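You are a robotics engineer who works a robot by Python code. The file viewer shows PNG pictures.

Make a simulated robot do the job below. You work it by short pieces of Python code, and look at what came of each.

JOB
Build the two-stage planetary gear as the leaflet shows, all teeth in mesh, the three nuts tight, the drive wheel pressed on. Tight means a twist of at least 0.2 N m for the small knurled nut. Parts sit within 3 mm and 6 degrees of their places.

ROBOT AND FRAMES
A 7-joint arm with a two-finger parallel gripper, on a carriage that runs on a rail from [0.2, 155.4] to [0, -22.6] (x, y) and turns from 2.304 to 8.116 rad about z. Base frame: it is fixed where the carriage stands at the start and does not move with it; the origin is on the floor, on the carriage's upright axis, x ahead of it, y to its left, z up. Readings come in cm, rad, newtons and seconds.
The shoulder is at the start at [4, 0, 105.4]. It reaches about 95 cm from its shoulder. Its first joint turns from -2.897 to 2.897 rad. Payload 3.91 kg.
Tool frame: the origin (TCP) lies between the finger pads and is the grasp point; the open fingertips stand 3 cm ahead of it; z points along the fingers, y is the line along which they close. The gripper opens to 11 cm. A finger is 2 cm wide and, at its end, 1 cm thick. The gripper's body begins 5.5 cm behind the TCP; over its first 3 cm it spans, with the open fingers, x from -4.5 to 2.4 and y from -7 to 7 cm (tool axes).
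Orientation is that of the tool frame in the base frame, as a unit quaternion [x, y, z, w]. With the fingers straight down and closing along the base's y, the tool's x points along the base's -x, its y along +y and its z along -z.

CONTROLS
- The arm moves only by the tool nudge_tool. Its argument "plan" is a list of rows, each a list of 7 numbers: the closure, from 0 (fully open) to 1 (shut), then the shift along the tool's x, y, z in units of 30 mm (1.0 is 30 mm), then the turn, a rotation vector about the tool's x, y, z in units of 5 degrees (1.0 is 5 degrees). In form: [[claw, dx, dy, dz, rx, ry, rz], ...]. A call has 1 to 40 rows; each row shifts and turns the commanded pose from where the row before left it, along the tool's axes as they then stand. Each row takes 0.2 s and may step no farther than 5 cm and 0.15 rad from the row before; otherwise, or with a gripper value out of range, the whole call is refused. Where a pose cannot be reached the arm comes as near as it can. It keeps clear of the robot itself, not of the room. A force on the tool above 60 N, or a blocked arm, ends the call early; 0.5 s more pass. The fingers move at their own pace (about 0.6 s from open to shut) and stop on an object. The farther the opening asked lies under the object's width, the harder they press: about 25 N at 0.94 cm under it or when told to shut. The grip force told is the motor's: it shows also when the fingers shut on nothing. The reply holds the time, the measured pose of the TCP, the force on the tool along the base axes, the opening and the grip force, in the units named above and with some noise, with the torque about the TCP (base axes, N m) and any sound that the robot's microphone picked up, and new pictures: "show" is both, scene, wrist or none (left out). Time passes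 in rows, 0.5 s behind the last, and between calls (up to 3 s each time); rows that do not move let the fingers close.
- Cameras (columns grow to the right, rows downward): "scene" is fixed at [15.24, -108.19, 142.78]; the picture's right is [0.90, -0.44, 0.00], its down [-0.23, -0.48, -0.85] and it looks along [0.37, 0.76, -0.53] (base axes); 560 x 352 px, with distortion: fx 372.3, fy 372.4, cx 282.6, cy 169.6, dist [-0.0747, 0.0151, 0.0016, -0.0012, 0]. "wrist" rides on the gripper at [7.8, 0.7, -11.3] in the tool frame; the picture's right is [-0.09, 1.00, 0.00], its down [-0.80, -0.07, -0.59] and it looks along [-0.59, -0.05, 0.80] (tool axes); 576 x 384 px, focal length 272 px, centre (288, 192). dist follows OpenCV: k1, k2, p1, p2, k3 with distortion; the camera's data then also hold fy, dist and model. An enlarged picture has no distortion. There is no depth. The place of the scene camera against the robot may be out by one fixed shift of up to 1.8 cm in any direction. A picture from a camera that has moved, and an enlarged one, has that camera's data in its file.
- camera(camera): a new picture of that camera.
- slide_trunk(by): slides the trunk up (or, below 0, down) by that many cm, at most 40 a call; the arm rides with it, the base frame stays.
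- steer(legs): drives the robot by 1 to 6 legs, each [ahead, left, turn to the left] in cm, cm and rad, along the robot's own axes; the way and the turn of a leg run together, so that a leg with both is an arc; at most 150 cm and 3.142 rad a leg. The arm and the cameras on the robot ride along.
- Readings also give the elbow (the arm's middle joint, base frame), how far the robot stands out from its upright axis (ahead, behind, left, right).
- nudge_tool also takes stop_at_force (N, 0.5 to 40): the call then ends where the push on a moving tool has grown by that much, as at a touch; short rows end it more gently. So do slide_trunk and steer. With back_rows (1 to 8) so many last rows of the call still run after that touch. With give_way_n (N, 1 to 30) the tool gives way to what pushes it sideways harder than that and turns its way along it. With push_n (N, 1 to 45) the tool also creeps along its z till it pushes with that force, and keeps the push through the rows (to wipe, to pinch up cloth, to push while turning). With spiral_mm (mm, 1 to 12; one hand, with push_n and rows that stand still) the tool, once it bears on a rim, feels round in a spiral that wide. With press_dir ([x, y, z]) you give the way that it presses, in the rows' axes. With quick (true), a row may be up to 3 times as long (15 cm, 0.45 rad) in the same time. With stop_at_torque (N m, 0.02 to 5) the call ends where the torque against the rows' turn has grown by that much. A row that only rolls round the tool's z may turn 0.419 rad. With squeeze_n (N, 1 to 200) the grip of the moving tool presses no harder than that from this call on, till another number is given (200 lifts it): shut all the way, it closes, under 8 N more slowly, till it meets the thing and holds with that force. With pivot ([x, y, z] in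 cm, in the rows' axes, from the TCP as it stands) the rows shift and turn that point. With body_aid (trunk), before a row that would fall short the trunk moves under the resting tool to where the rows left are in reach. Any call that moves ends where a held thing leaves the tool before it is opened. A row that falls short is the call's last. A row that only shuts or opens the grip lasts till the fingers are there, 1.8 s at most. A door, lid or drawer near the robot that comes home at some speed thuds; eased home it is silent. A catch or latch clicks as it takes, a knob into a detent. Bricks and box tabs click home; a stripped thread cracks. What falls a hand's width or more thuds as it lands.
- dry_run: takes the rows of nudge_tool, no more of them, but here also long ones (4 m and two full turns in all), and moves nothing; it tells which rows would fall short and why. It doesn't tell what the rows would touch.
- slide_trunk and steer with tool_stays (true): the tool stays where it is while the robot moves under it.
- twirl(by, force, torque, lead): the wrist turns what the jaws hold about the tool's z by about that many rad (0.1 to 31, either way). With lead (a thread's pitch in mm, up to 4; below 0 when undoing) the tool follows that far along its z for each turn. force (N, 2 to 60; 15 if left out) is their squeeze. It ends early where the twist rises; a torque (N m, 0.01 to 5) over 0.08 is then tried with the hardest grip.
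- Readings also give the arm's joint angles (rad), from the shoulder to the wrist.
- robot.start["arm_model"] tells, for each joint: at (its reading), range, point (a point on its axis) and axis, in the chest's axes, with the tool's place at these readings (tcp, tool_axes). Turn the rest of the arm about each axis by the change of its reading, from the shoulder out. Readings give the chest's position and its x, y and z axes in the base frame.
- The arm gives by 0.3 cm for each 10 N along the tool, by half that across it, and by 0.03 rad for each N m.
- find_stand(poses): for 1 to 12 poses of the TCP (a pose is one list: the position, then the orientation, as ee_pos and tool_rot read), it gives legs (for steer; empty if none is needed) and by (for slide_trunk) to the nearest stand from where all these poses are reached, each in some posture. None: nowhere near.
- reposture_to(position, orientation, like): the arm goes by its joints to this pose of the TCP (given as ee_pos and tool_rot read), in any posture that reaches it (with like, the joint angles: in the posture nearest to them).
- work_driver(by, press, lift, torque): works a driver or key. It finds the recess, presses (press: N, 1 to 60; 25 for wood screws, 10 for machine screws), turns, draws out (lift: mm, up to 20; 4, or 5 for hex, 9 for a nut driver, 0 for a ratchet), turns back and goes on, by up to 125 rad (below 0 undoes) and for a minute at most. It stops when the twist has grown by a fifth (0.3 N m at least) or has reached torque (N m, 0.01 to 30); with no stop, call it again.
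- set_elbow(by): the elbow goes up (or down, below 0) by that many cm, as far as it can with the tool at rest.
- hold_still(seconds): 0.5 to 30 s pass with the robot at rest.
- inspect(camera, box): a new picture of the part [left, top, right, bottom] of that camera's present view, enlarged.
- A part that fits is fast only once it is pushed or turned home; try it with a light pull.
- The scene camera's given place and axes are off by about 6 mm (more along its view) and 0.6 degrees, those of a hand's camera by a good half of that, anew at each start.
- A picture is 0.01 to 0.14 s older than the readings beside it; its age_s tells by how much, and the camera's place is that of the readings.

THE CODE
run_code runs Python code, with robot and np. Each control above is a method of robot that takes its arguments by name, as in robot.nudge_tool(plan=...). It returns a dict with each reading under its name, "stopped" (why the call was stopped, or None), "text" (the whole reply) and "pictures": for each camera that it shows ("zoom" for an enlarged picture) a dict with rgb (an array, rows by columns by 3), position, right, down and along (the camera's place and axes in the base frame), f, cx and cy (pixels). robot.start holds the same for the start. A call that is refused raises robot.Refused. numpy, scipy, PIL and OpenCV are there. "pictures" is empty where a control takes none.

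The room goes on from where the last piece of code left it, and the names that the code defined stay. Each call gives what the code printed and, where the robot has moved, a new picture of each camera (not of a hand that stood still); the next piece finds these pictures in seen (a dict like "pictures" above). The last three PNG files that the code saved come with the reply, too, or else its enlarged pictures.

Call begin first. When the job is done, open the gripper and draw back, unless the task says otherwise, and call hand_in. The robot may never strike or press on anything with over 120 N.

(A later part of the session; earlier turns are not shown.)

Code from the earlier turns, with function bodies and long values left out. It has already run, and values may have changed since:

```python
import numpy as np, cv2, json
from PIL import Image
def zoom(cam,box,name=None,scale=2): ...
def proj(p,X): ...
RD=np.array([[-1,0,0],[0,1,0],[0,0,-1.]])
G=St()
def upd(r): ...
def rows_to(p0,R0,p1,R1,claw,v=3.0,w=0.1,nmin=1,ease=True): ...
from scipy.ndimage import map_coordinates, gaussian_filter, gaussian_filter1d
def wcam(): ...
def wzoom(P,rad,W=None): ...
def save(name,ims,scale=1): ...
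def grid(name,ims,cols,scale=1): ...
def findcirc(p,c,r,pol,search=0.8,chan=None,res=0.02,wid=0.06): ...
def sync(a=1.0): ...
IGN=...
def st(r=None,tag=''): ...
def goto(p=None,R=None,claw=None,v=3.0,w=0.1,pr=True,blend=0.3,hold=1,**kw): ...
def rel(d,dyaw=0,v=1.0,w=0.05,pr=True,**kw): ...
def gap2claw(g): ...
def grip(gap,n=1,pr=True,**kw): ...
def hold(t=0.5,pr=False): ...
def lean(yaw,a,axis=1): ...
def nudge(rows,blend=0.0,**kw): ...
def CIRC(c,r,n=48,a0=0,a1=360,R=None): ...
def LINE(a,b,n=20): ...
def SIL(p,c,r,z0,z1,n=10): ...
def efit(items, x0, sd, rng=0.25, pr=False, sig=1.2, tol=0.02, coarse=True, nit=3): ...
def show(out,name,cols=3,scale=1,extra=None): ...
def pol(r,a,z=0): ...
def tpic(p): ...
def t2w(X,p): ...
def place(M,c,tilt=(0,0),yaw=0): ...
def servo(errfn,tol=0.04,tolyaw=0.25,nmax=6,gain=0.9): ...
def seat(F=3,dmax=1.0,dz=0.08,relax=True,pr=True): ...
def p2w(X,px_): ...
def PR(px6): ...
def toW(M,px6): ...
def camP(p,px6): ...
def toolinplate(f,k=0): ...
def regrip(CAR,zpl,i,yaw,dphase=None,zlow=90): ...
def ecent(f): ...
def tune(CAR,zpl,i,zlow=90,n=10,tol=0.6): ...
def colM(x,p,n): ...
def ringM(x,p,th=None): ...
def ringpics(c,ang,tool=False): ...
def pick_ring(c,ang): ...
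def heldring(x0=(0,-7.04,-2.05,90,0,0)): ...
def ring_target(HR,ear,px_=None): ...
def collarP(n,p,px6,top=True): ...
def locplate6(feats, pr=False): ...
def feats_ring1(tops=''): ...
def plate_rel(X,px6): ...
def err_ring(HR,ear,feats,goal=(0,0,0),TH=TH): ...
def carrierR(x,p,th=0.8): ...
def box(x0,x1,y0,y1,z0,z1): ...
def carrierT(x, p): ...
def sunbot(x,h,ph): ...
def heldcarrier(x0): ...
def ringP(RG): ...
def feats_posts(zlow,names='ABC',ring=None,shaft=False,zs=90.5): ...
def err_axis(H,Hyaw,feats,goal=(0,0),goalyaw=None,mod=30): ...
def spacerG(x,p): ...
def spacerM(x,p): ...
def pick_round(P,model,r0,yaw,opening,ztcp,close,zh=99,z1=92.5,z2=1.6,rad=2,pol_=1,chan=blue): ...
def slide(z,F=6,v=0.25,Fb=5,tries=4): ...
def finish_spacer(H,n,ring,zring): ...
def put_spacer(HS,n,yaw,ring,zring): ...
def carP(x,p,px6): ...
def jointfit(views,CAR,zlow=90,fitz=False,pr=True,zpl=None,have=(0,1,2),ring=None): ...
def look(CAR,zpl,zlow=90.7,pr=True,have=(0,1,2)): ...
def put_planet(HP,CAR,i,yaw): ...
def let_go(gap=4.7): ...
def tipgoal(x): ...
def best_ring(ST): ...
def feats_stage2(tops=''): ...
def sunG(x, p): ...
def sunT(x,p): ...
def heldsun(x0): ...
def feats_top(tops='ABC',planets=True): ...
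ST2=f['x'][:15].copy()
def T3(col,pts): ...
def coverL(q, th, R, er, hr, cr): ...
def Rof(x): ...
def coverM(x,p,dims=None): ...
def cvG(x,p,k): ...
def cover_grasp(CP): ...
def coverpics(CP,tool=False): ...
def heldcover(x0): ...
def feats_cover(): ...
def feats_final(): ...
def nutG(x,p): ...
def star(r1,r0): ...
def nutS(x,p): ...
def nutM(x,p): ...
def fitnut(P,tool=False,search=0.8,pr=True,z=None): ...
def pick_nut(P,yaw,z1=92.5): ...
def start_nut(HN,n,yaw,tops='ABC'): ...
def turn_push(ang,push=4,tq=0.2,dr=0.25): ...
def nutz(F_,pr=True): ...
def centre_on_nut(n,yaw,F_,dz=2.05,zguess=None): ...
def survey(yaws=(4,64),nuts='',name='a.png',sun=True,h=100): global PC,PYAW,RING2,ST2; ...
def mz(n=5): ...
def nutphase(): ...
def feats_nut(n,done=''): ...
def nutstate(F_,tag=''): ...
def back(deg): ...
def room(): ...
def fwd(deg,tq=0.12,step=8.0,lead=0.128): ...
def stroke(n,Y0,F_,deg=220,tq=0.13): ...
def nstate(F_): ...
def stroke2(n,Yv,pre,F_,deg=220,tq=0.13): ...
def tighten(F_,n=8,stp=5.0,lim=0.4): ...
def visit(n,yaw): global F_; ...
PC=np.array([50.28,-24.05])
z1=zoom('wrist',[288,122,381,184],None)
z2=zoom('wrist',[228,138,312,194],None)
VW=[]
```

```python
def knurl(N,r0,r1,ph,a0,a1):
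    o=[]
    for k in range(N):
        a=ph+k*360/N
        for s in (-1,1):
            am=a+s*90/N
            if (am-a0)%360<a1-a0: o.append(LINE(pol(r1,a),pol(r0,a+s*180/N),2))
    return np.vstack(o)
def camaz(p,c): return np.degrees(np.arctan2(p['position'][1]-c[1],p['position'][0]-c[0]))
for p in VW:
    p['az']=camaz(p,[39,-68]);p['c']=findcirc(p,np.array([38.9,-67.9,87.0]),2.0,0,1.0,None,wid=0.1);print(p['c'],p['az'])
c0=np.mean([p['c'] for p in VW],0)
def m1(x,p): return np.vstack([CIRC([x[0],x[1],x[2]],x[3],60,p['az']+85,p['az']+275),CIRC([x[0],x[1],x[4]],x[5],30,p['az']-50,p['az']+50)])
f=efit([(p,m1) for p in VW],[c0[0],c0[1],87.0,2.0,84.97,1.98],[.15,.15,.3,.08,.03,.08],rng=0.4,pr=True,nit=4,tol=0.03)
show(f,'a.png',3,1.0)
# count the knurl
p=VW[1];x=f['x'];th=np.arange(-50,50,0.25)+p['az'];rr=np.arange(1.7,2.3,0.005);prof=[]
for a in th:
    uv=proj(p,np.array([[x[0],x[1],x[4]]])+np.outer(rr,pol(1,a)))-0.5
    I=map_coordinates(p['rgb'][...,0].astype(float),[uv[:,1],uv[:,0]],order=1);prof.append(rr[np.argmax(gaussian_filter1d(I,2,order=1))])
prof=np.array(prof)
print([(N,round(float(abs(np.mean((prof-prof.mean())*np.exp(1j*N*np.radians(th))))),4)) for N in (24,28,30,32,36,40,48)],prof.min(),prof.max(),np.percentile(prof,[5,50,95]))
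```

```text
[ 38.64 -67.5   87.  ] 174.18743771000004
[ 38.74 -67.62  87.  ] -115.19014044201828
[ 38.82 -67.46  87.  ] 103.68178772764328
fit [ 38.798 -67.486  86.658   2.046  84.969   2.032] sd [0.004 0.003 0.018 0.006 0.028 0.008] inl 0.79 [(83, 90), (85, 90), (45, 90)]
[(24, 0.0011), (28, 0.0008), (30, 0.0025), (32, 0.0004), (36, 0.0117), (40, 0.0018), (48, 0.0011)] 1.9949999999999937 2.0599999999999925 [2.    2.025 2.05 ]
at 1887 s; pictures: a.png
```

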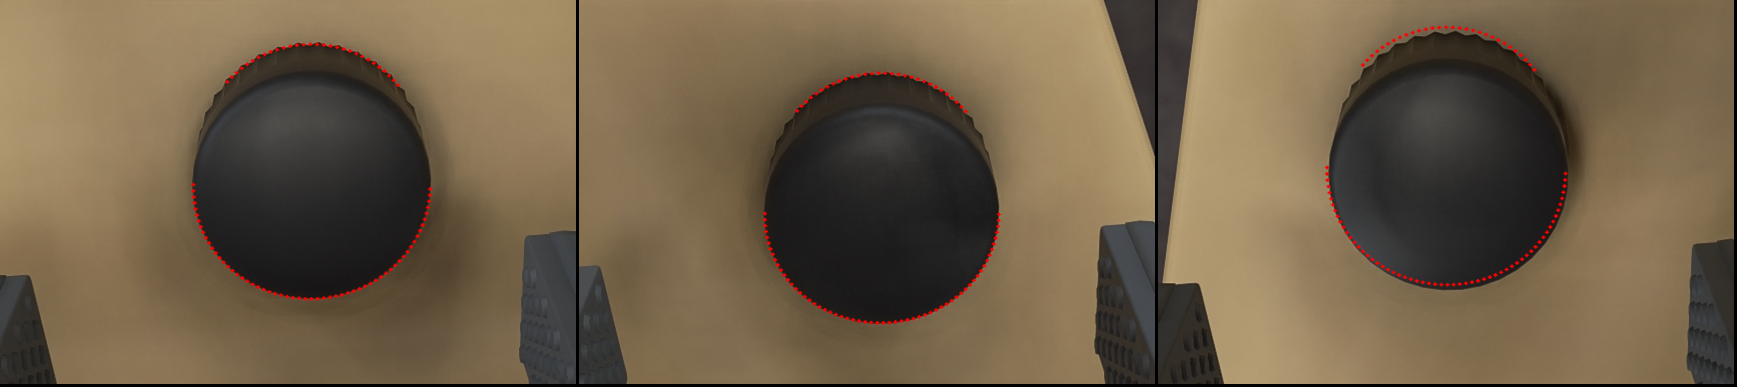

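```python
goto([38.8,-67.5,93.5],-70,pr=False)
VW2=[]
goto([38.8,-67.5,90.6],v=1,pr=False)
for yaw in (-70,-10,50):
    goto([38.8,-67.5,90.6],yaw,pr=False);hold();wcam();p=wzoom([38.8,-67.5,86.0],3.0);p['az']=camaz(p,[38.8,-67.5]);VW2.append(p)
goto(None,0,pr=False)
AV=VW+VW2
def mk(i):
    def m(x,p):
        c=x[4+2*i:6+2*i]
        return np.vstack([CIRC([c[0],c[1],x[0]],x[1],60,p['az']+85,p['az']+275),CIRC([c[0],c[1],x[2]],x[3],30,p['az']-50,p['az']+50),SIL(p,c,x[1],x[2]+0.3,x[0]-0.3,6)])
    return m
x0=[86.75,2.04,84.95,2.025]
for p in AV:
    g=efit([(p,lambda x,p:m1([x[0],x[1],x[2],2.04,84.95,2.025],p))],[38.8,-67.5,86.75],[.1,.1,.15],rng=0.3,nit=3,tol=0.03);x0+=list(g['x'][:2]);print(g['x'],g['inl'])
f=efit([(p,mk(i)) for i,p in enumerate(AV)],x0,[.1,.03,.02,.03]+[.03]*12,rng=0.1,pr=True,nit=4,tol=0.03,coarse=False)
show(f,'a.png',3,1.0);
```

```text
[ 38.785 -67.491  86.678] 1.0
[ 38.802 -67.49   86.686] 0.9444444444444444
[ 38.855 -67.565  86.702] 0.9777777777777777
[ 38.762 -67.402  86.662] 1.0
[ 38.78  -67.496  86.741] 1.0
[ 38.757 -67.5    86.627] 0.9888888888888889
fit [ 86.658   2.05   84.952   2.027  38.784 -67.49   38.802 -67.487  38.854 -67.573  38.758 -67.393  38.819 -67.509  38.733 -67.524] sd [0.021 0.003 0.019 0.009 0.009 0.004 0.005 0.009 0.004 0.009 0.005 0.011 0.011 0.005 0.009 0.008] inl 0.97 [(101, 102), (98, 102), (101, 102), (102, 102), (97, 102), (92, 102)]
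at 1899 s; pictures: scene, wrist, a.png
```

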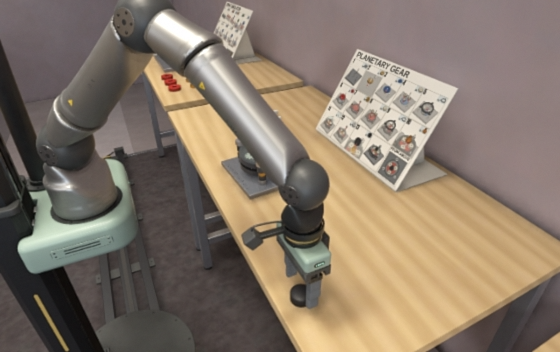

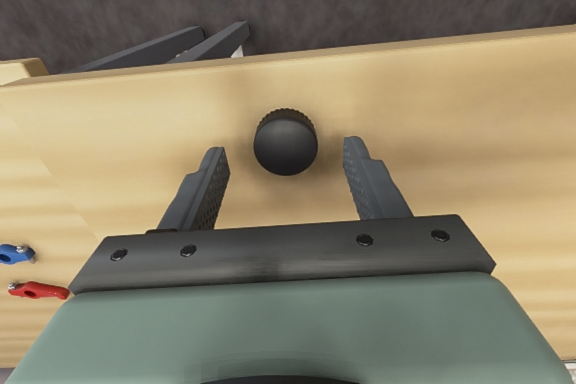

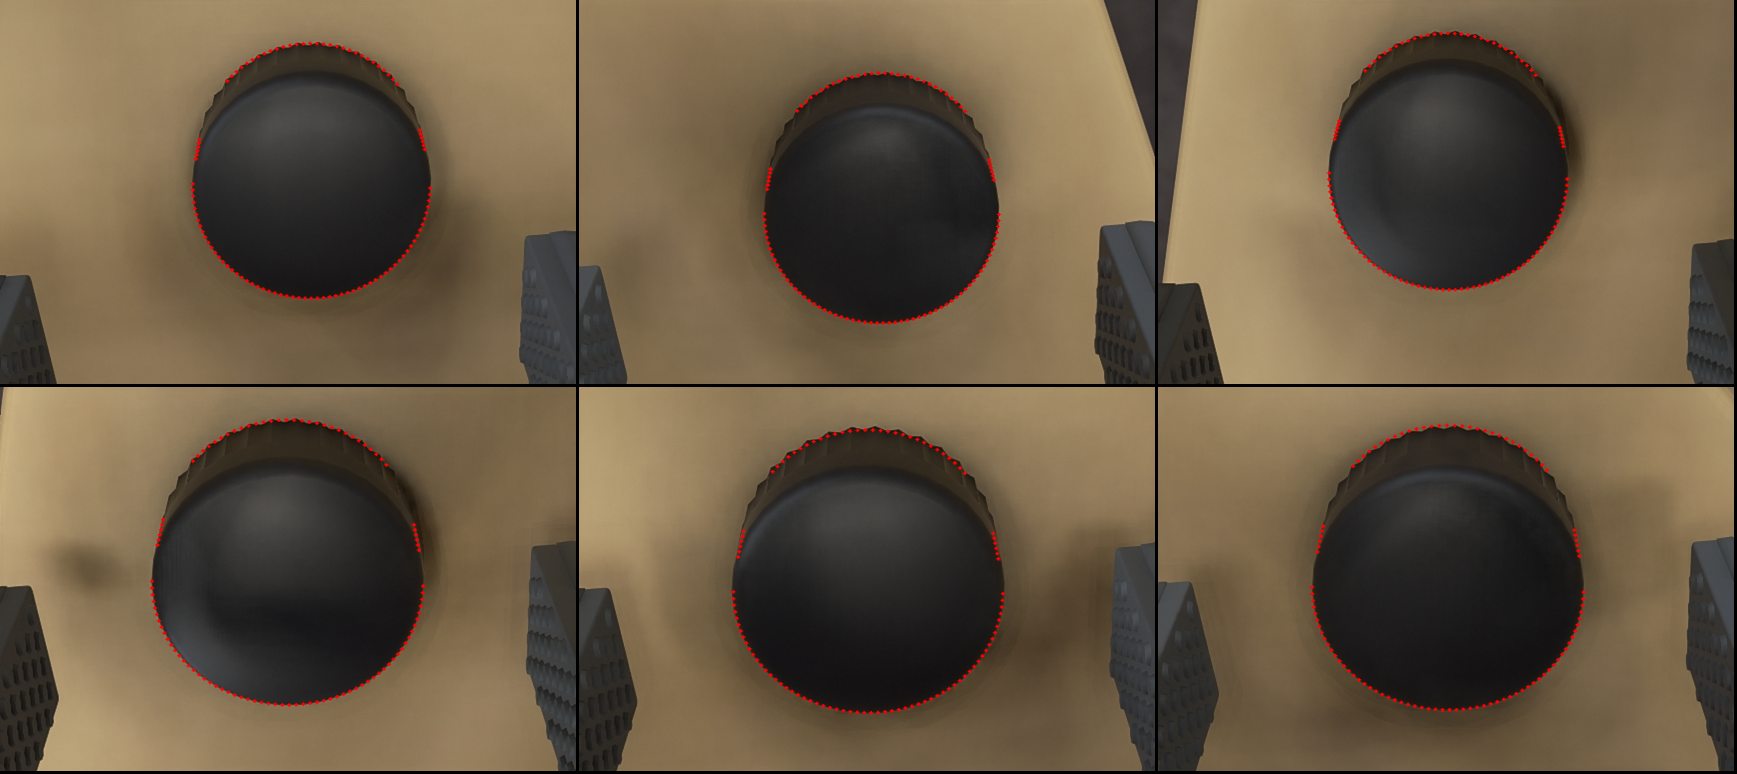

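```python
def wheelM(x,p):
    az=camaz(p,x);c=np.zeros(3)
    q=dict(position=p['position']-np.array(x[:3]))
    M=np.vstack([CIRC([0,0,1.71],2.05,60,az+85,az+275),CIRC([0,0,0],2.027,40,az-55,az+55),SIL(q,c,2.05,0.3,1.4,6)])
    return place(M,x,x[3:5] if len(x)>3 else (0,0),0)
def wheel_t(z0=-3.3,tilt=False,pr=True):
    z=tpic(wzoom(t2w([0,0,z0+1.0],G.W),3.0))
    return efit([(z,wheelM)],[0,0,z0]+([0,0] if tilt else []),[.1,.1,.1]+([.5,1.] if tilt else []),rng=0.3,nit=3,tol=0.03,pr=pr)
goto([38.79,-67.49,89.9],0,claw=gap2claw(5.8),v=1,pr=False);hold();wcam();f=wheel_t(84.95-89.9);e=G.R@RD.T@f['x']
r=goto([G.cp[0]+e[0],G.cp[1]+e[1],88.28],v=0.35,blend=0,stop_at_force=5)
if not r['stopped']:
    for k in range(6):
        hold();wcam();f=wheel_t(-3.3);e=f['x']
        if abs(e[0])<0.04 and abs(e[1])<0.1: break
        rel((G.R@RD.T@e)*[0.8,0.8,0],pr=False)
    zb0=e[2];st()
    grip(0,n=2,pr=False);hold(0.5,True);wcam();f1=wheel_t(zb0);rel([0,0,3],pr=False);hold(0.5,True);wcam();f2=wheel_t(zb0);f3=wheel_t(zb0,True)
    show(f2,'a.png',1,1.5)
```

```text
fit [ 0.01  -0.021 -5.058] sd [0.01  0.004 0.018] inl 0.97 [(109, 112)]
 t 1902.2 p [38.79, -67.45, 88.32] yaw -0.23 z [-0.002  0.    -1.   ] F [0.6, -0.3, 0.3] M [0.01, 0.01, -0.04] gap 5.8 0.1  
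fit [-0.055 -0.011 -3.401] sd [0.011 0.005 0.017] inl 0.98 [(110, 112)]
fit [ 0.11   0.013 -3.46 ] sd [0.011 0.004 0.017] inl 1.00 [(112, 112)]
fit [-0.024 -0.034 -3.464] sd [0.011 0.004 0.017] inl 0.98 [(110, 112)]
 t 1904.7 p [38.79, -67.47, 88.41] yaw -0.23 z [-0.002  0.    -1.   ] F [-0.19, 0.18, -0.02] M [0.05, -0.02, 0.0] gap 5.8 0.1  
 t 1906.2 p [38.79, -67.47, 88.39] yaw -0.23 z [-0.002  0.    -1.   ] F [-0.07, 0.16, -0.59] M [0.02, 0.01, 0.03] gap 4.06 24.9  
fit [-0.03   0.005 -3.43 ] sd [0.011 0.004 0.017] inl 0.99 [(111, 112)]
 t 1908.2 p [38.83, -67.58, 91.41] yaw -0.23 z [-0.002  0.    -1.   ] F [-0.31, 0.06, -0.33] M [0.02, 0.02, 0.01] gap 4.06 25.0  
fit [-0.035  0.006 -3.417] sd [0.011 0.004 0.016] inl 0.96 [(107, 112)]
fit [-0.028  0.006 -3.417 -0.059 -0.824] sd [0.014 0.007 0.016 0.393 0.7  ] inl 0.97 [(109, 112)]
at 1908 s; pictures: scene, wrist, a.png
```

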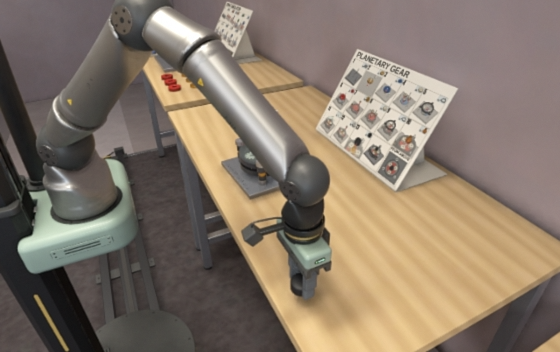

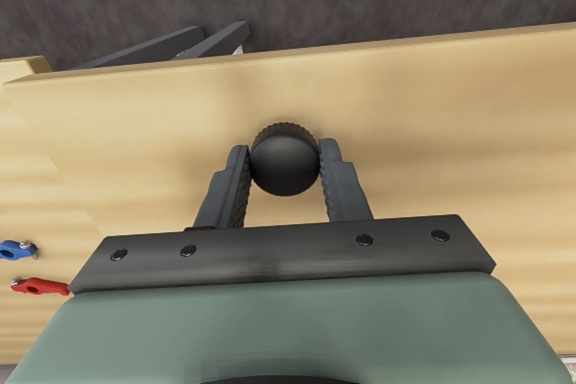

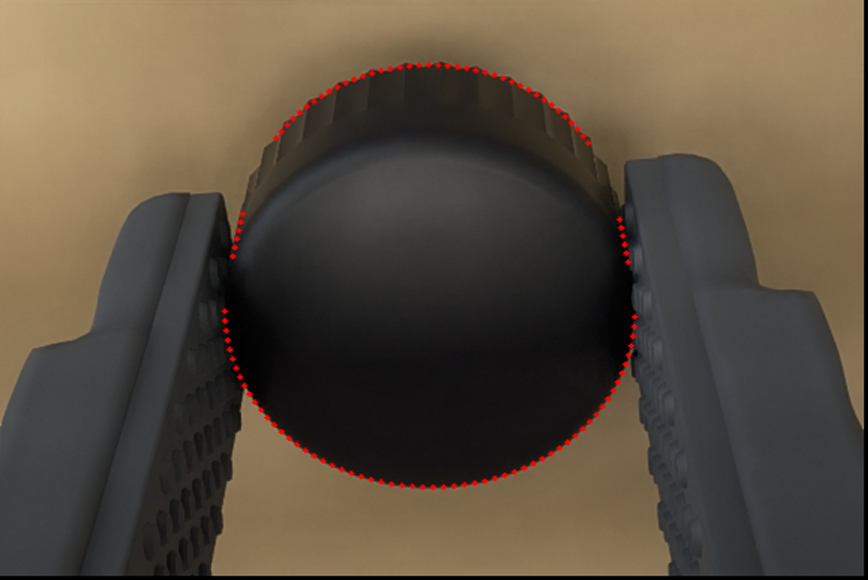

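```python
HW=f2['x'].copy()
goto([None,None,102],v=2,pr=False);goto([PC[0]+4.5,PC[1],102],4,pr=False);goto([None,None,99.5],v=1,pr=False)
hold();wcam();F_=feats_top('');pf=locplate6(F_,True);px6=pf['x']
z=wzoom([*PC,93.5],2.6)
def hubM(x,p):
    q=camP(p,px6);return toW(np.vstack([CIRC(x,1.005,48),CIRC(x,0.63,36),SIL(q,x,1.005,92.5,x[2]-0.2,10)]),px6)
g=efit([(z,hubM)],[0,0,94.3],[.05,.05,.08],rng=0.2,pr=True);show(g,'a.png',1,1.5)
print(ST2,np.degrees(np.arctan2(ST2[4::3],ST2[3::3])))
```

```text
fit [ 50.305 -24.112   0.027   3.417   0.003  -0.057] sd [0.003 0.002 0.011 0.033 0.085 0.094] inl 0.72 [(4, 24), (7, 15), (6, 43), (113, 180), (74, 74), (169, 180)]
fit [ 0.01  -0.032 94.193] sd [0.009 0.003 0.04 ] inl 0.93 [(97, 104)]
[ -0.032  -0.037  58.852   1.881   3.071 -13.941  -3.539   0.01  -14.686   1.83   -3.148 -14.493  91.578  92.5    91.429] [ 58.511 179.833 -59.832  45.287]
at 1916 s; pictures: scene, wrist, a.png
```

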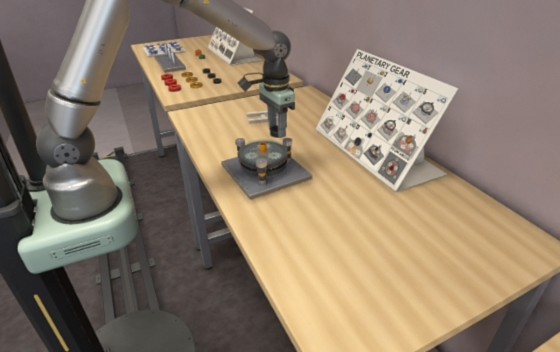

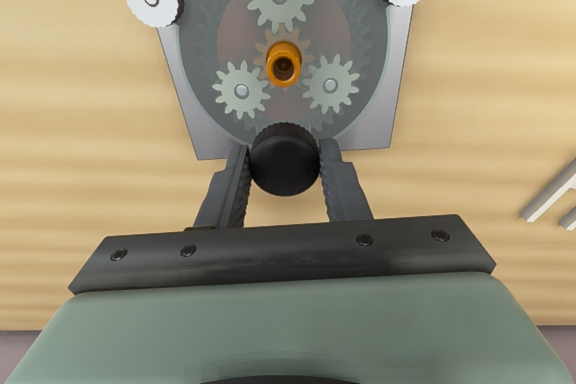

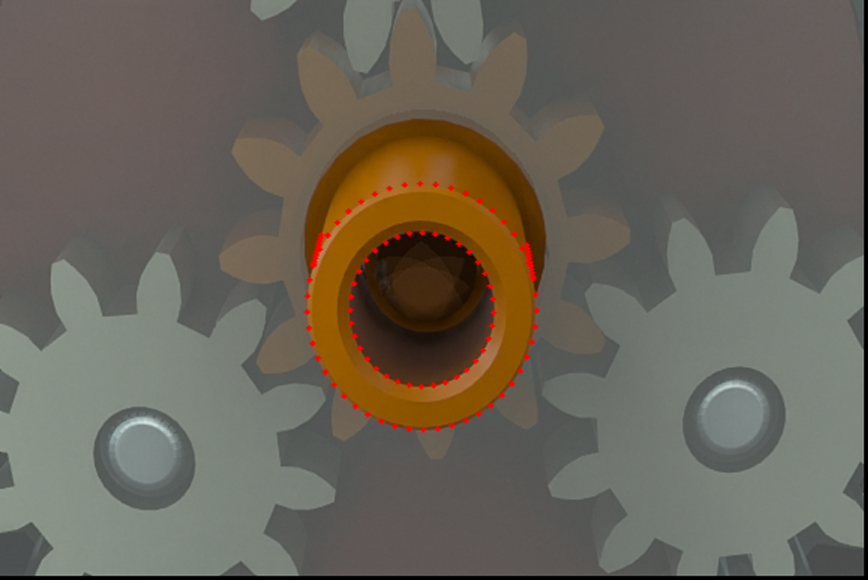

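```python
HUB=g['x'][:2].copy()
PC=np.array([50.29,-24.1]);PYAW=3.35
goto([PC[0],PC[1],99.5],63.5,pr=False);goto([None,None,98.15],v=0.5,pr=False)
hold();wcam();HW=wheel_t(HW[2])['x']
ok=servo(lambda:err_axis(HW,0,F_,goal=HUB),tol=0.035,nmax=10,gain=0.7);print(ok,G.pf['per'])
def wstate(tag=''):
    hold();wcam();h=wheel_t(G.wz,False,False);G.wz=h['x'][2];f=locplate6(F_);c=plate_rel(t2w(h['x'],G.W),f['x'])
    print(tag,'wheel in hand',h['x'],'%.2f'%h['inl'],'bottom in plate',c,'plate %.2f'%f['inl'],'F',G.last['mean force'],'M',G.last['moment'],'gap',G.last['finger_gap'],'z',G.p[2]);return c
G.wz=HW[2]
if ok:
    print(seat(3,1.0,0.06));c=wstate()
```

```text
fit [-0.036  0.009 -3.414] sd [0.011 0.004 0.016] inl 0.97 [(109, 112)]
  at [-0.04   0.008 94.842] ang 60.02 inl 0.60  err [ 0.052 -0.038] yaw 0.00
  at [-0.04   0.01  94.842] ang 60.02 inl 0.61  err [ 0.052 -0.039] yaw 0.00
  at [ 0.1   -0.057 94.837] ang 60.02 inl 0.60  err [-0.092  0.019] yaw 0.00
  at [ 0.1   -0.055 94.839] ang 60.01 inl 0.60  err [-0.091  0.017] yaw 0.00
  at [ 0.016 -0.005 94.829] ang 60.03 inl 0.60  err [-0.005 -0.027] yaw 0.00
True [(14, 27), (9, 43), (15, 43), (10, 180), (179, 180), (167, 180)]
seat [(98.17, [0.15, -0.15, 0.12]), (98.17, [0.28, 0.0, -0.11]), (98.17, [0.4, -0.34, -0.07]), (98.04, [-0.05, -0.32, -0.49]), (98.04, [-0.16, 0.03, 0.12]), (97.85, [0.02, -0.23, -0.44]), (97.85, [-0.13, 0.32, -0.54]), (97.77, [-0.02, 0.28, -0.4]), (97.77, [-0.02, -0.08, -0.28]), (97.72, [0.28, -0.36, -0.06]), (97.59, [0.19, -0.31, -0.29]), (97.54, [0.1, 0.17, -0.2]), (97.63, [-0.27, 0.1, -0.21]), (97.63, [0.21, -0.1, -0.3]), (97.4, [-0.04, 0.17, -0.7]), (97.32, [0.9, -0.51, 0.12]), (97.31, [-0.04, -0.23, 0.12])]
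False
 wheel in hand [-0.035  0.008 -3.415] 0.99 bottom in plate [-0.129 -0.005 93.856] plate 0.61 F [-0.12, -0.28, -0.23] M [-0.01, 0.01, -0.02] gap 4.06 z 97.31
at 1945 s; pictures: scene, wrist, 4129_zoom.png, 4130_zoom.png, 4131_zoom.png
```

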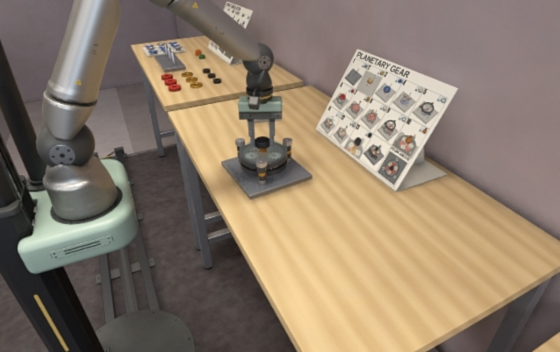

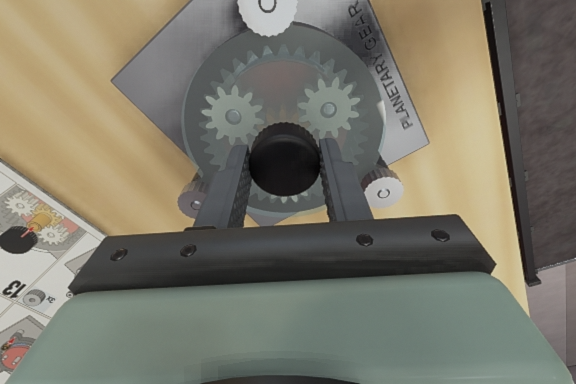

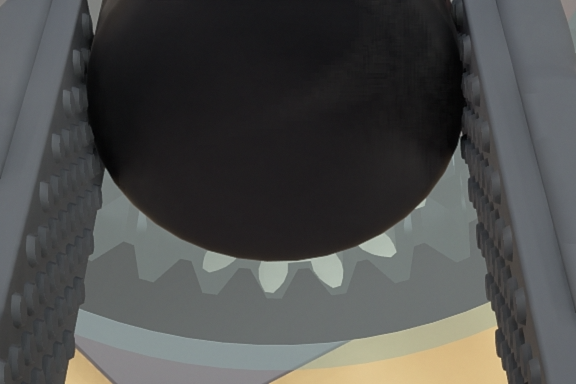

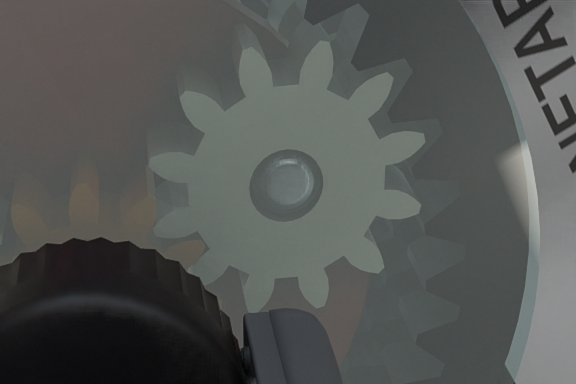

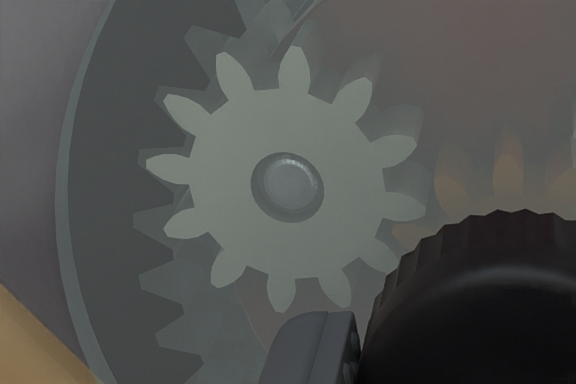

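```python
ok=servo(lambda:err_axis(HW,0,F_,goal=HUB),tol=0.05,nmax=5,gain=0.6);print(ok,G.last['mean force'])
print(seat(4,0.7,0.06));c=wstate()
```

```text
at [-0.13  -0.007 93.858] ang 59.97 inl 0.59  err [ 0.141 -0.017] yaw 0.00
  at [ 0.007  0.025 93.854] ang 60.01 inl 0.60  err [ 0.006 -0.057] yaw 0.00
  at [ 0.007  0.025 93.855] ang 60.01 inl 0.60  err [ 0.006 -0.058] yaw 0.00
  at [ 0.043 -0.116 93.852] ang 60.02 inl 0.62  err [-0.038  0.081] yaw 0.00
  at [-0.041 -0.063 93.844] ang 60.01 inl 0.61  err [0.049 0.033] yaw 0.00
True [-0.46, 0.32, -0.22]
seat [(97.1, [-0.07, 0.04, -0.36]), (97.1, [0.26, 0.36, -0.24]), (97.1, [-0.05, -0.08, -0.26]), (97.06, [0.29, 0.08, 0.1]), (96.99, [0.22, 0.31, -0.2]), (96.99, [0.24, 0.11, -0.09]), (96.99, [-0.18, 0.01, -0.65]), (96.99, [0.27, -0.49, -0.16]), (96.83, [-0.51, -0.08, 0.45]), (96.83, [-2.55, 0.79, 2.54]), (96.83, [-1.31, -0.14, 4.92])]
True
 wheel in hand [-0.033  0.008 -3.416] 0.97 bottom in plate [ 0.004 -0.076 93.41 ] plate 0.63 F [-0.78, -0.3, 4.82] M [0.0, 0.06, 0.02] gap 4.06 z 96.83
at 1962 s; pictures: scene, wrist, 4194_zoom.png, 4195_zoom.png, 4196_zoom.png
```

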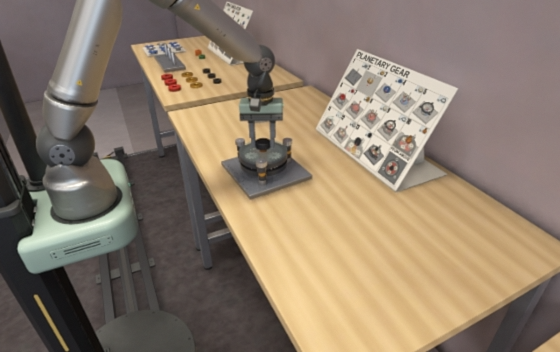

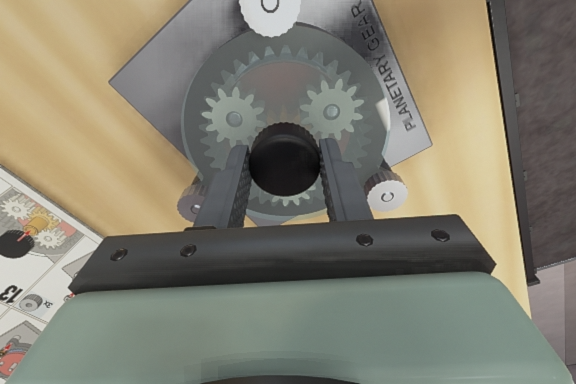

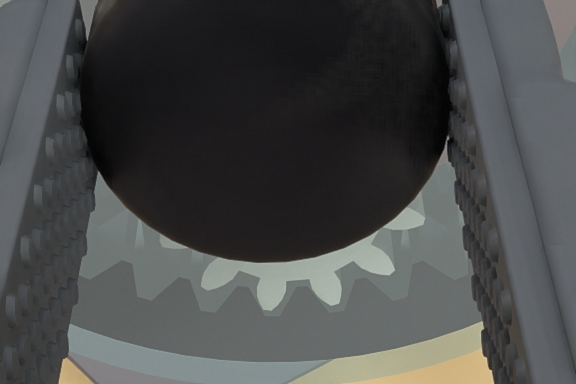

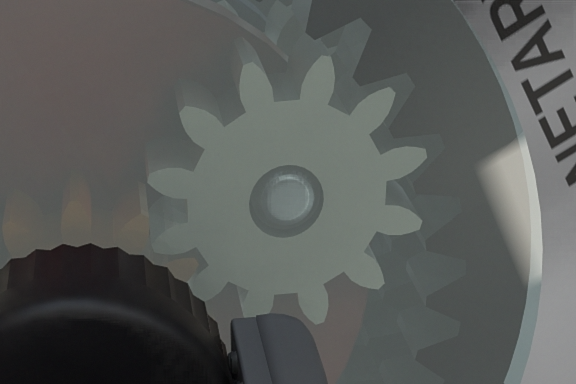

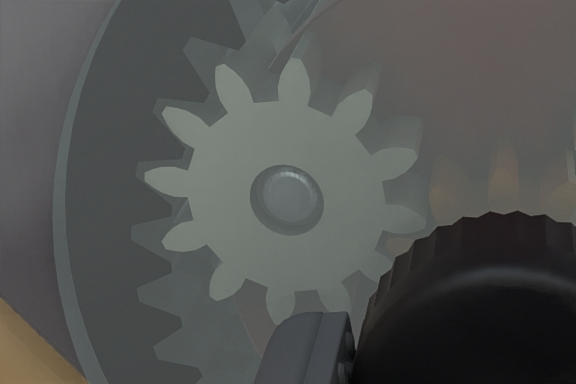

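```python
def press(n,dz=0.1,Fmax=25):
    for k in range(n):
        f=np.array(G.last.get('mean force',[0,0,0]),float)
        lat=np.clip(f[:2]*0.008,-0.04,0.04)*(np.abs(f[:2])>1.5)
        r=nudge(rows_to(G.cp,G.cR,G.cp+np.r_[lat,-dz],G.cR,G.claw)+[[G.claw,0,0,0,0,0,0]]*3)
        ex=[(q,r[q]) for q in r if q not in IGN]
        if ex or r['stopped']: print(ex,r['stopped'])
        c=wstate('aim %.2f'%G.cp[2])
        if G.last['mean force'][2]>Fmax or r['stopped'] or abs(G.wz-HW[2])>0.25 or c[2]<92.4: break
press(8)
```

```text
aim 96.38 wheel in hand [-0.031  0.007 -3.419] 0.96 bottom in plate [ 0.005 -0.075 93.409] plate 0.62 F [-0.95, 0.19, 4.7] M [0.02, 0.04, 0.01] gap 4.06 z 96.83
aim 96.28 wheel in hand [-0.033  0.008 -3.416] 0.96 bottom in plate [ 0.004 -0.076 93.41 ] plate 0.61 F [-1.25, 0.0, 9.68] M [0.04, 0.1, 0.02] gap 4.06 z 96.83
aim 96.18 wheel in hand [-0.031  0.007 -3.418] 0.97 bottom in plate [ 0.005 -0.074 93.406] plate 0.61 F [-1.47, 0.5, 12.11] M [0.0, 0.11, 0.04] gap 4.06 z 96.82
aim 96.08 wheel in hand [-0.033  0.009 -3.412] 0.96 bottom in plate [ 0.004 -0.076 93.41 ] plate 0.60 F [-2.3, -0.41, 13.71] M [0.02, 0.1, -0.01] gap 4.06 z 96.82
aim 95.98 wheel in hand [-0.037  0.008 -3.387] 0.98 bottom in plate [ 0.005 -0.083 93.416] plate 0.61 F [-0.26, -0.97, 15.73] M [0.0, 0.03, 0.04] gap 4.06 z 96.8
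aim 95.88 wheel in hand [-0.04   0.007 -3.288] 0.95 bottom in plate [ 0.002 -0.08  93.418] plate 0.59 F [-0.06, -0.52, 15.59] M [-0.01, 0.02, 0.03] gap 4.06 z 96.74
aim 95.78 wheel in hand [-0.039  0.005 -3.201] 0.94 bottom in plate [ 0.009 -0.074 93.407] plate 0.57 F [-0.07, -0.44, 16.05] M [-0.01, 0.03, 0.02] gap 4.06 z 96.61
aim 95.68 wheel in hand [-0.044  0.007 -3.104] 0.94 bottom in plate [ 0.009 -0.074 93.405] plate 0.57 F [0.0, -1.12, 15.94] M [-0.01, 0.02, 0.04] gap 4.06 z 96.47
at 1973 s; pictures: scene, wrist, 4275_zoom.png, 4276_zoom.png, 4277_zoom.png
```

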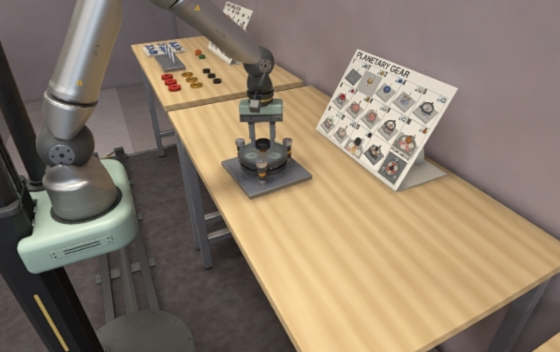

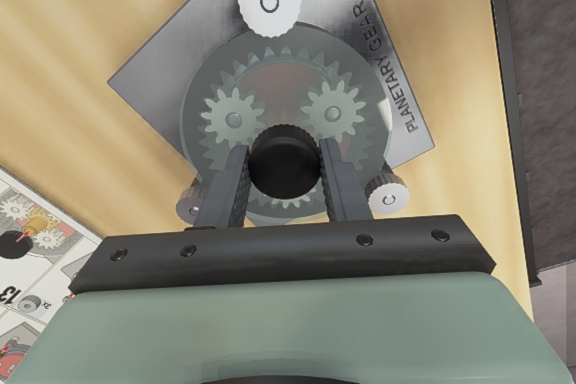

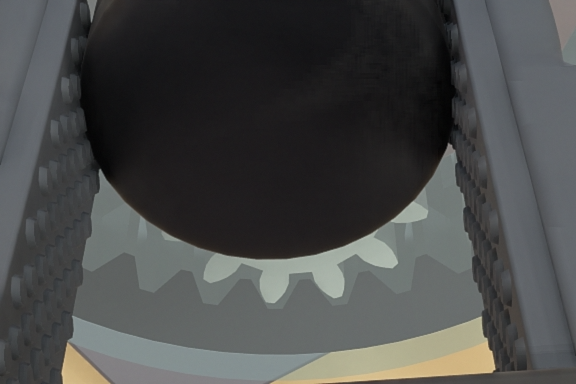

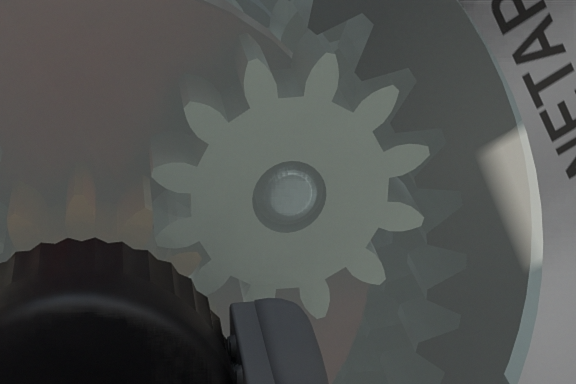

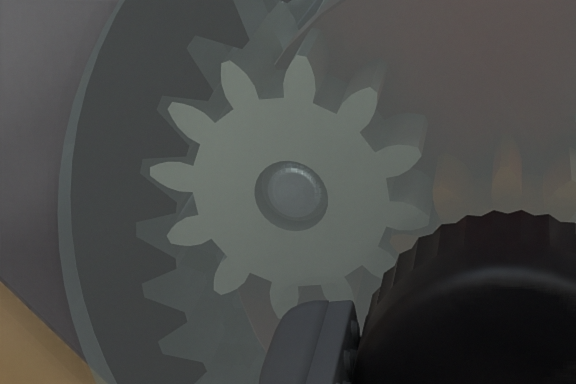

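```python
goto([None,None,G.p[2]-0.05],v=0.15,blend=0,pr=False);hold(0.5,True)
grip(5.6,n=2);sync();goto([None,None,99.6],v=0.7,pr=False)
def wheel_p(zb=93.41,tilt=True,name=None):
    hold();wcam();pf=locplate6(F_);px6=pf['x'];z=wzoom(p2w([0,0,zb+1.0],px6[:4]),3.0)
    g=efit([(z,lambda x,p:toW(wheelM(x,camP(p,px6)),px6))],[0,-0.03,zb]+([0,0] if tilt else []),[.05,.05,.2]+([1,1] if tilt else []),rng=0.3,nit=4,tol=0.03)
    print('wheel in plate',g['x'],'sd',g['sd'],'inl %.2f'%g['inl'],'plate',px6[:4],'%.2f'%pf['inl'])
    if name: show(g,name,1,1.3)
    return g,px6
g,px6=wheel_p(name='a.png')
```

```text
t 1975.3 p [50.27, -24.09, 96.48] yaw 63.34 z [ 0.001 -0.002 -1.   ] F [0.76, -0.8, 0.08] M [-0.01, -0.03, 0.0] gap 4.06 24.8  
 t 1976.1 p [50.2, -24.12, 96.56] yaw 63.34 z [ 0.001 -0.002 -1.   ] F [0.11, -0.45, 0.09] M [0.01, 0.0, -0.01] gap 5.66 0.0  
wheel in plate [-0.076 -0.048 93.467  0.628 -0.441] sd [0.01  0.011 0.019 0.712 0.621] inl 1.00 plate [ 50.306 -24.044   0.035   2.934] 0.58
at 1978 s; pictures: scene, wrist, a.png
```

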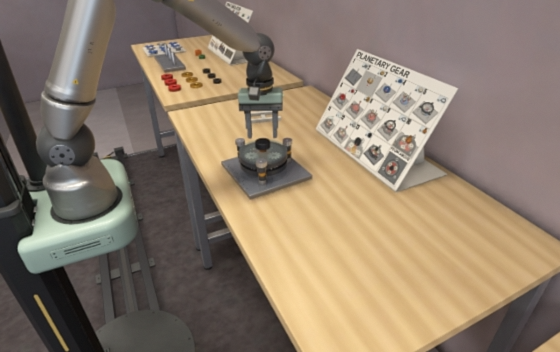

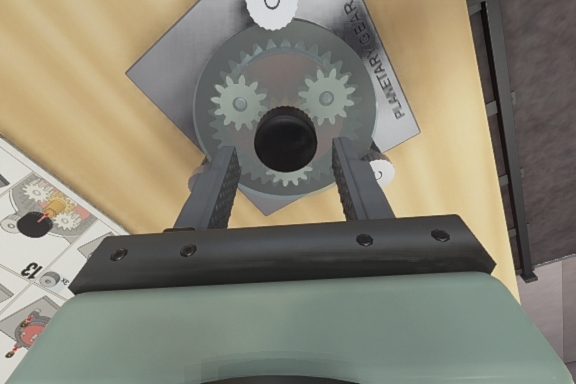

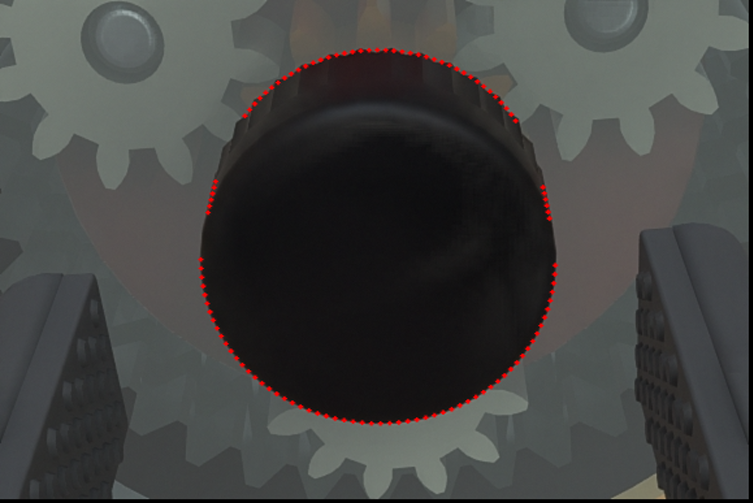

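```python
grip(0,n=2,pr=False)
ok=servo(lambda:err_axis(np.array([0,0,-3.0]),0,F_,goal=(-0.04,-0.05)),tol=0.06,nmax=5,gain=0.7)
goto([None,None,98.8],v=0.3,blend=0,stop_at_force=4)
print(seat(3,1.0,0.07))
def press2(n,dz=0.1,Fmax=30):
    for k in range(n):
        r=nudge(rows_to(G.cp,G.cR,G.cp+np.r_[0,0,-dz],G.cR,G.claw)+[[G.claw,0,0,0,0,0,0]]*4)
        ex=[(q,r[q]) for q in r if q not in IGN]
        print('aim %.2f'%G.cp[2],'p',r['ee_pos'],'F',r.get('mean force',r['ft_force']),'M',r['moment'],ex or '',r['stopped'] or '')
        if r['stopped'] or r.get('mean force',r['ft_force'])[2]>Fmax or r['ee_pos'][2]<97.2: break
press2(12,0.1,30)
```

```text
at [ 0.011 -0.006 96.556] ang 60.47 inl 0.59  err [-0.049 -0.047] yaw 0.00
  at [-0.04  -0.1   96.555] ang 60.48 inl 0.59  err [-0.002  0.05 ] yaw 0.00
 t 1982.2 p [50.11, -24.23, 98.86] yaw 63.34 z [-0.001 -0.003 -1.   ] F [0.5, -0.5, 0.5] M [0.02, -0.05, 0.0] gap 0.0 19.5  
seat [(98.73, [-0.07, 0.06, -0.16]), (98.65, [-0.08, -0.08, 0.05]), (98.62, [1.26, -0.64, 1.91]), (98.62, [0.82, -1.7, 3.06])]
True
aim 98.42 p [50.21, -24.12, 98.62] F [0.6, -1.03, 5.44] M [0.01, 0.02, 0.0]  
aim 98.32 p [50.21, -24.12, 98.62] F [0.54, -0.78, 7.7] M [-0.04, 0.03, 0.02]  
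aim 98.22 p [50.21, -24.12, 98.62] F [-0.04, -0.59, 10.45] M [-0.03, 0.04, 0.01]  
aim 98.12 p [50.21, -24.12, 98.61] F [0.07, -0.77, 12.63] M [0.01, 0.05, -0.01]  
aim 98.02 p [50.21, -24.12, 98.61] F [-0.43, -0.52, 15.01] M [0.01, 0.06, -0.01]  
aim 97.92 p [50.21, -24.12, 98.61] F [-0.6, -0.37, 16.87] M [0.02, 0.06, -0.02]  
aim 97.82 p [50.21, -24.12, 98.61] F [-0.9, -0.68, 19.31] M [0.03, 0.09, -0.01]  
aim 97.72 p [50.21, -24.12, 98.61] F [-1.06, -0.52, 21.29] M [-0.02, 0.12, 0.01]  
aim 97.62 p [50.21, -24.12, 98.61] F [-1.62, -0.48, 23.91] M [0.0, 0.15, -0.02]  
aim 97.52 p [50.22, -24.12, 98.61] F [-1.29, -0.71, 25.71] M [0.0, 0.15, -0.03]  
aim 97.42 p [50.22, -24.12, 98.61] F [-1.63, -0.66, 28.42] M [-0.01, 0.14, 0.0]  
aim 97.32 p [50.22, -24.12, 98.61] F [-2.07, -0.59, 30.52] M [0.01, 0.16, 0.01]
at 2000 s; pictures: scene, wrist, 4308_zoom.png, 4309_zoom.png, 4310_zoom.png
```

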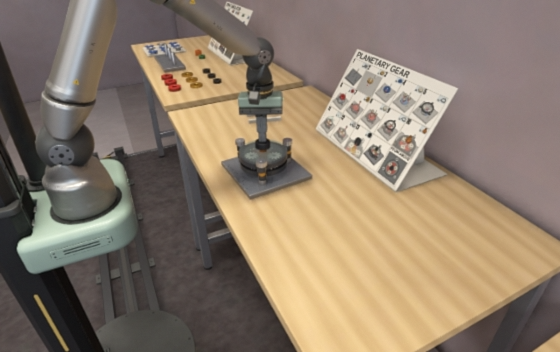

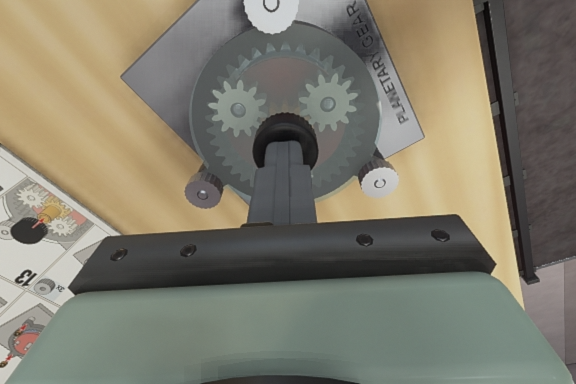

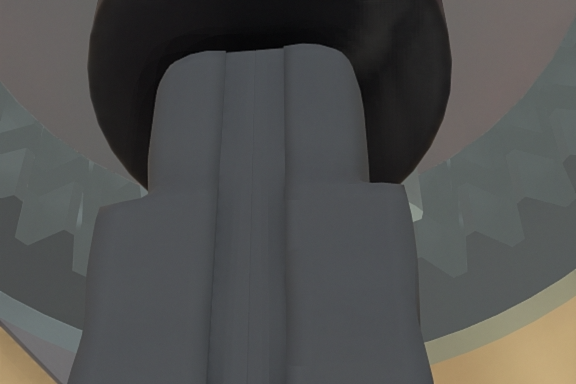

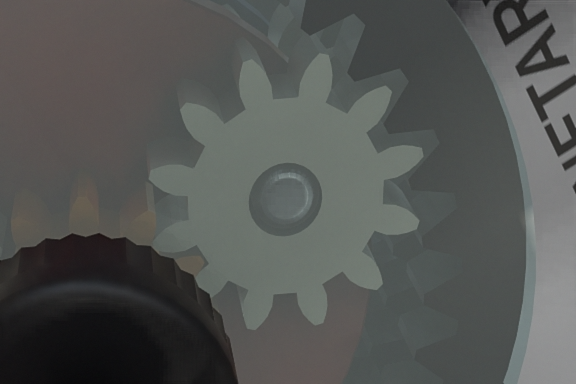

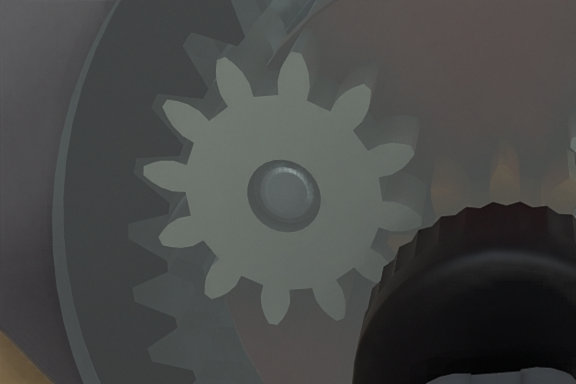

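```python
goto([None,None,99.6],v=0.3,blend=0,pr=True);sync()
goto([None,None,103],claw=0,pr=False);goto([66,-36,103],0,pr=False)
goto([72,-35.5,97],lean(0,-28),v=2,pr=True);hold();wcam()
```

```text
t 2002.1 p [50.25, -24.0, 99.69] yaw 63.44 z [ 0.001 -0.002 -1.   ] F [0.9, 0.0, 0.8] M [0.03, -0.02, -0.02] gap 0.0 19.6  
 t 2008.9 p [72.04, -35.52, 96.86] yaw -0.28 z [ 0.47   0.001 -0.883] F [0.2, 0.0, -0.3] M [0.04, 0.02, 0.01] gap 10.97 0.0
at 2009 s; pictures: scene, wrist
```

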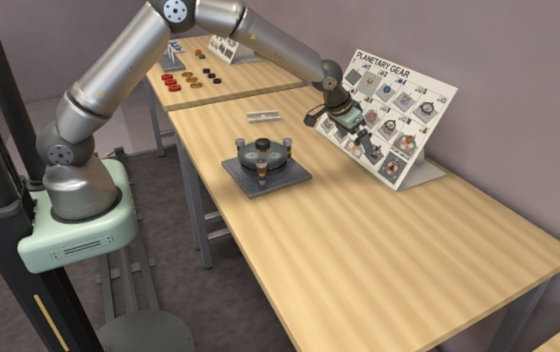

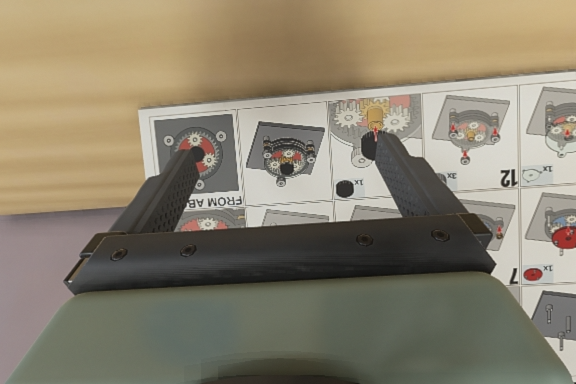

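```python
LZ=zoom('wrist',[231,116,339,188],None);im=LZ['rgb'][::-1,::-1].copy();print(im.shape)
LI=cv2.resize(im,None,fx=3,fy=3,interpolation=cv2.INTER_CUBIC)
LI=np.clip((LI/255.0)**0.7*280,0,255).astype(np.uint8)
Image.fromarray(LI).save('a.png')
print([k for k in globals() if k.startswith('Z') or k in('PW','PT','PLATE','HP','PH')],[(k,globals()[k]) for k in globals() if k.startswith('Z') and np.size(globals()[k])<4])
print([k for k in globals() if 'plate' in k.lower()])
```

```text
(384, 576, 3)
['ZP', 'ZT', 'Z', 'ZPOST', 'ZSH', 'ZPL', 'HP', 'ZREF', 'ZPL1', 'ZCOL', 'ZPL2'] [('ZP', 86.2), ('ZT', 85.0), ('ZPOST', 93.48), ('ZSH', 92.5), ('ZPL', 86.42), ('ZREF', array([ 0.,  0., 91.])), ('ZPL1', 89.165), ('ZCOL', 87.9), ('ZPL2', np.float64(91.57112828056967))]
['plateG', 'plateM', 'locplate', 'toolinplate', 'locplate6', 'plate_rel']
at 2009 s; pictures: a.png
```

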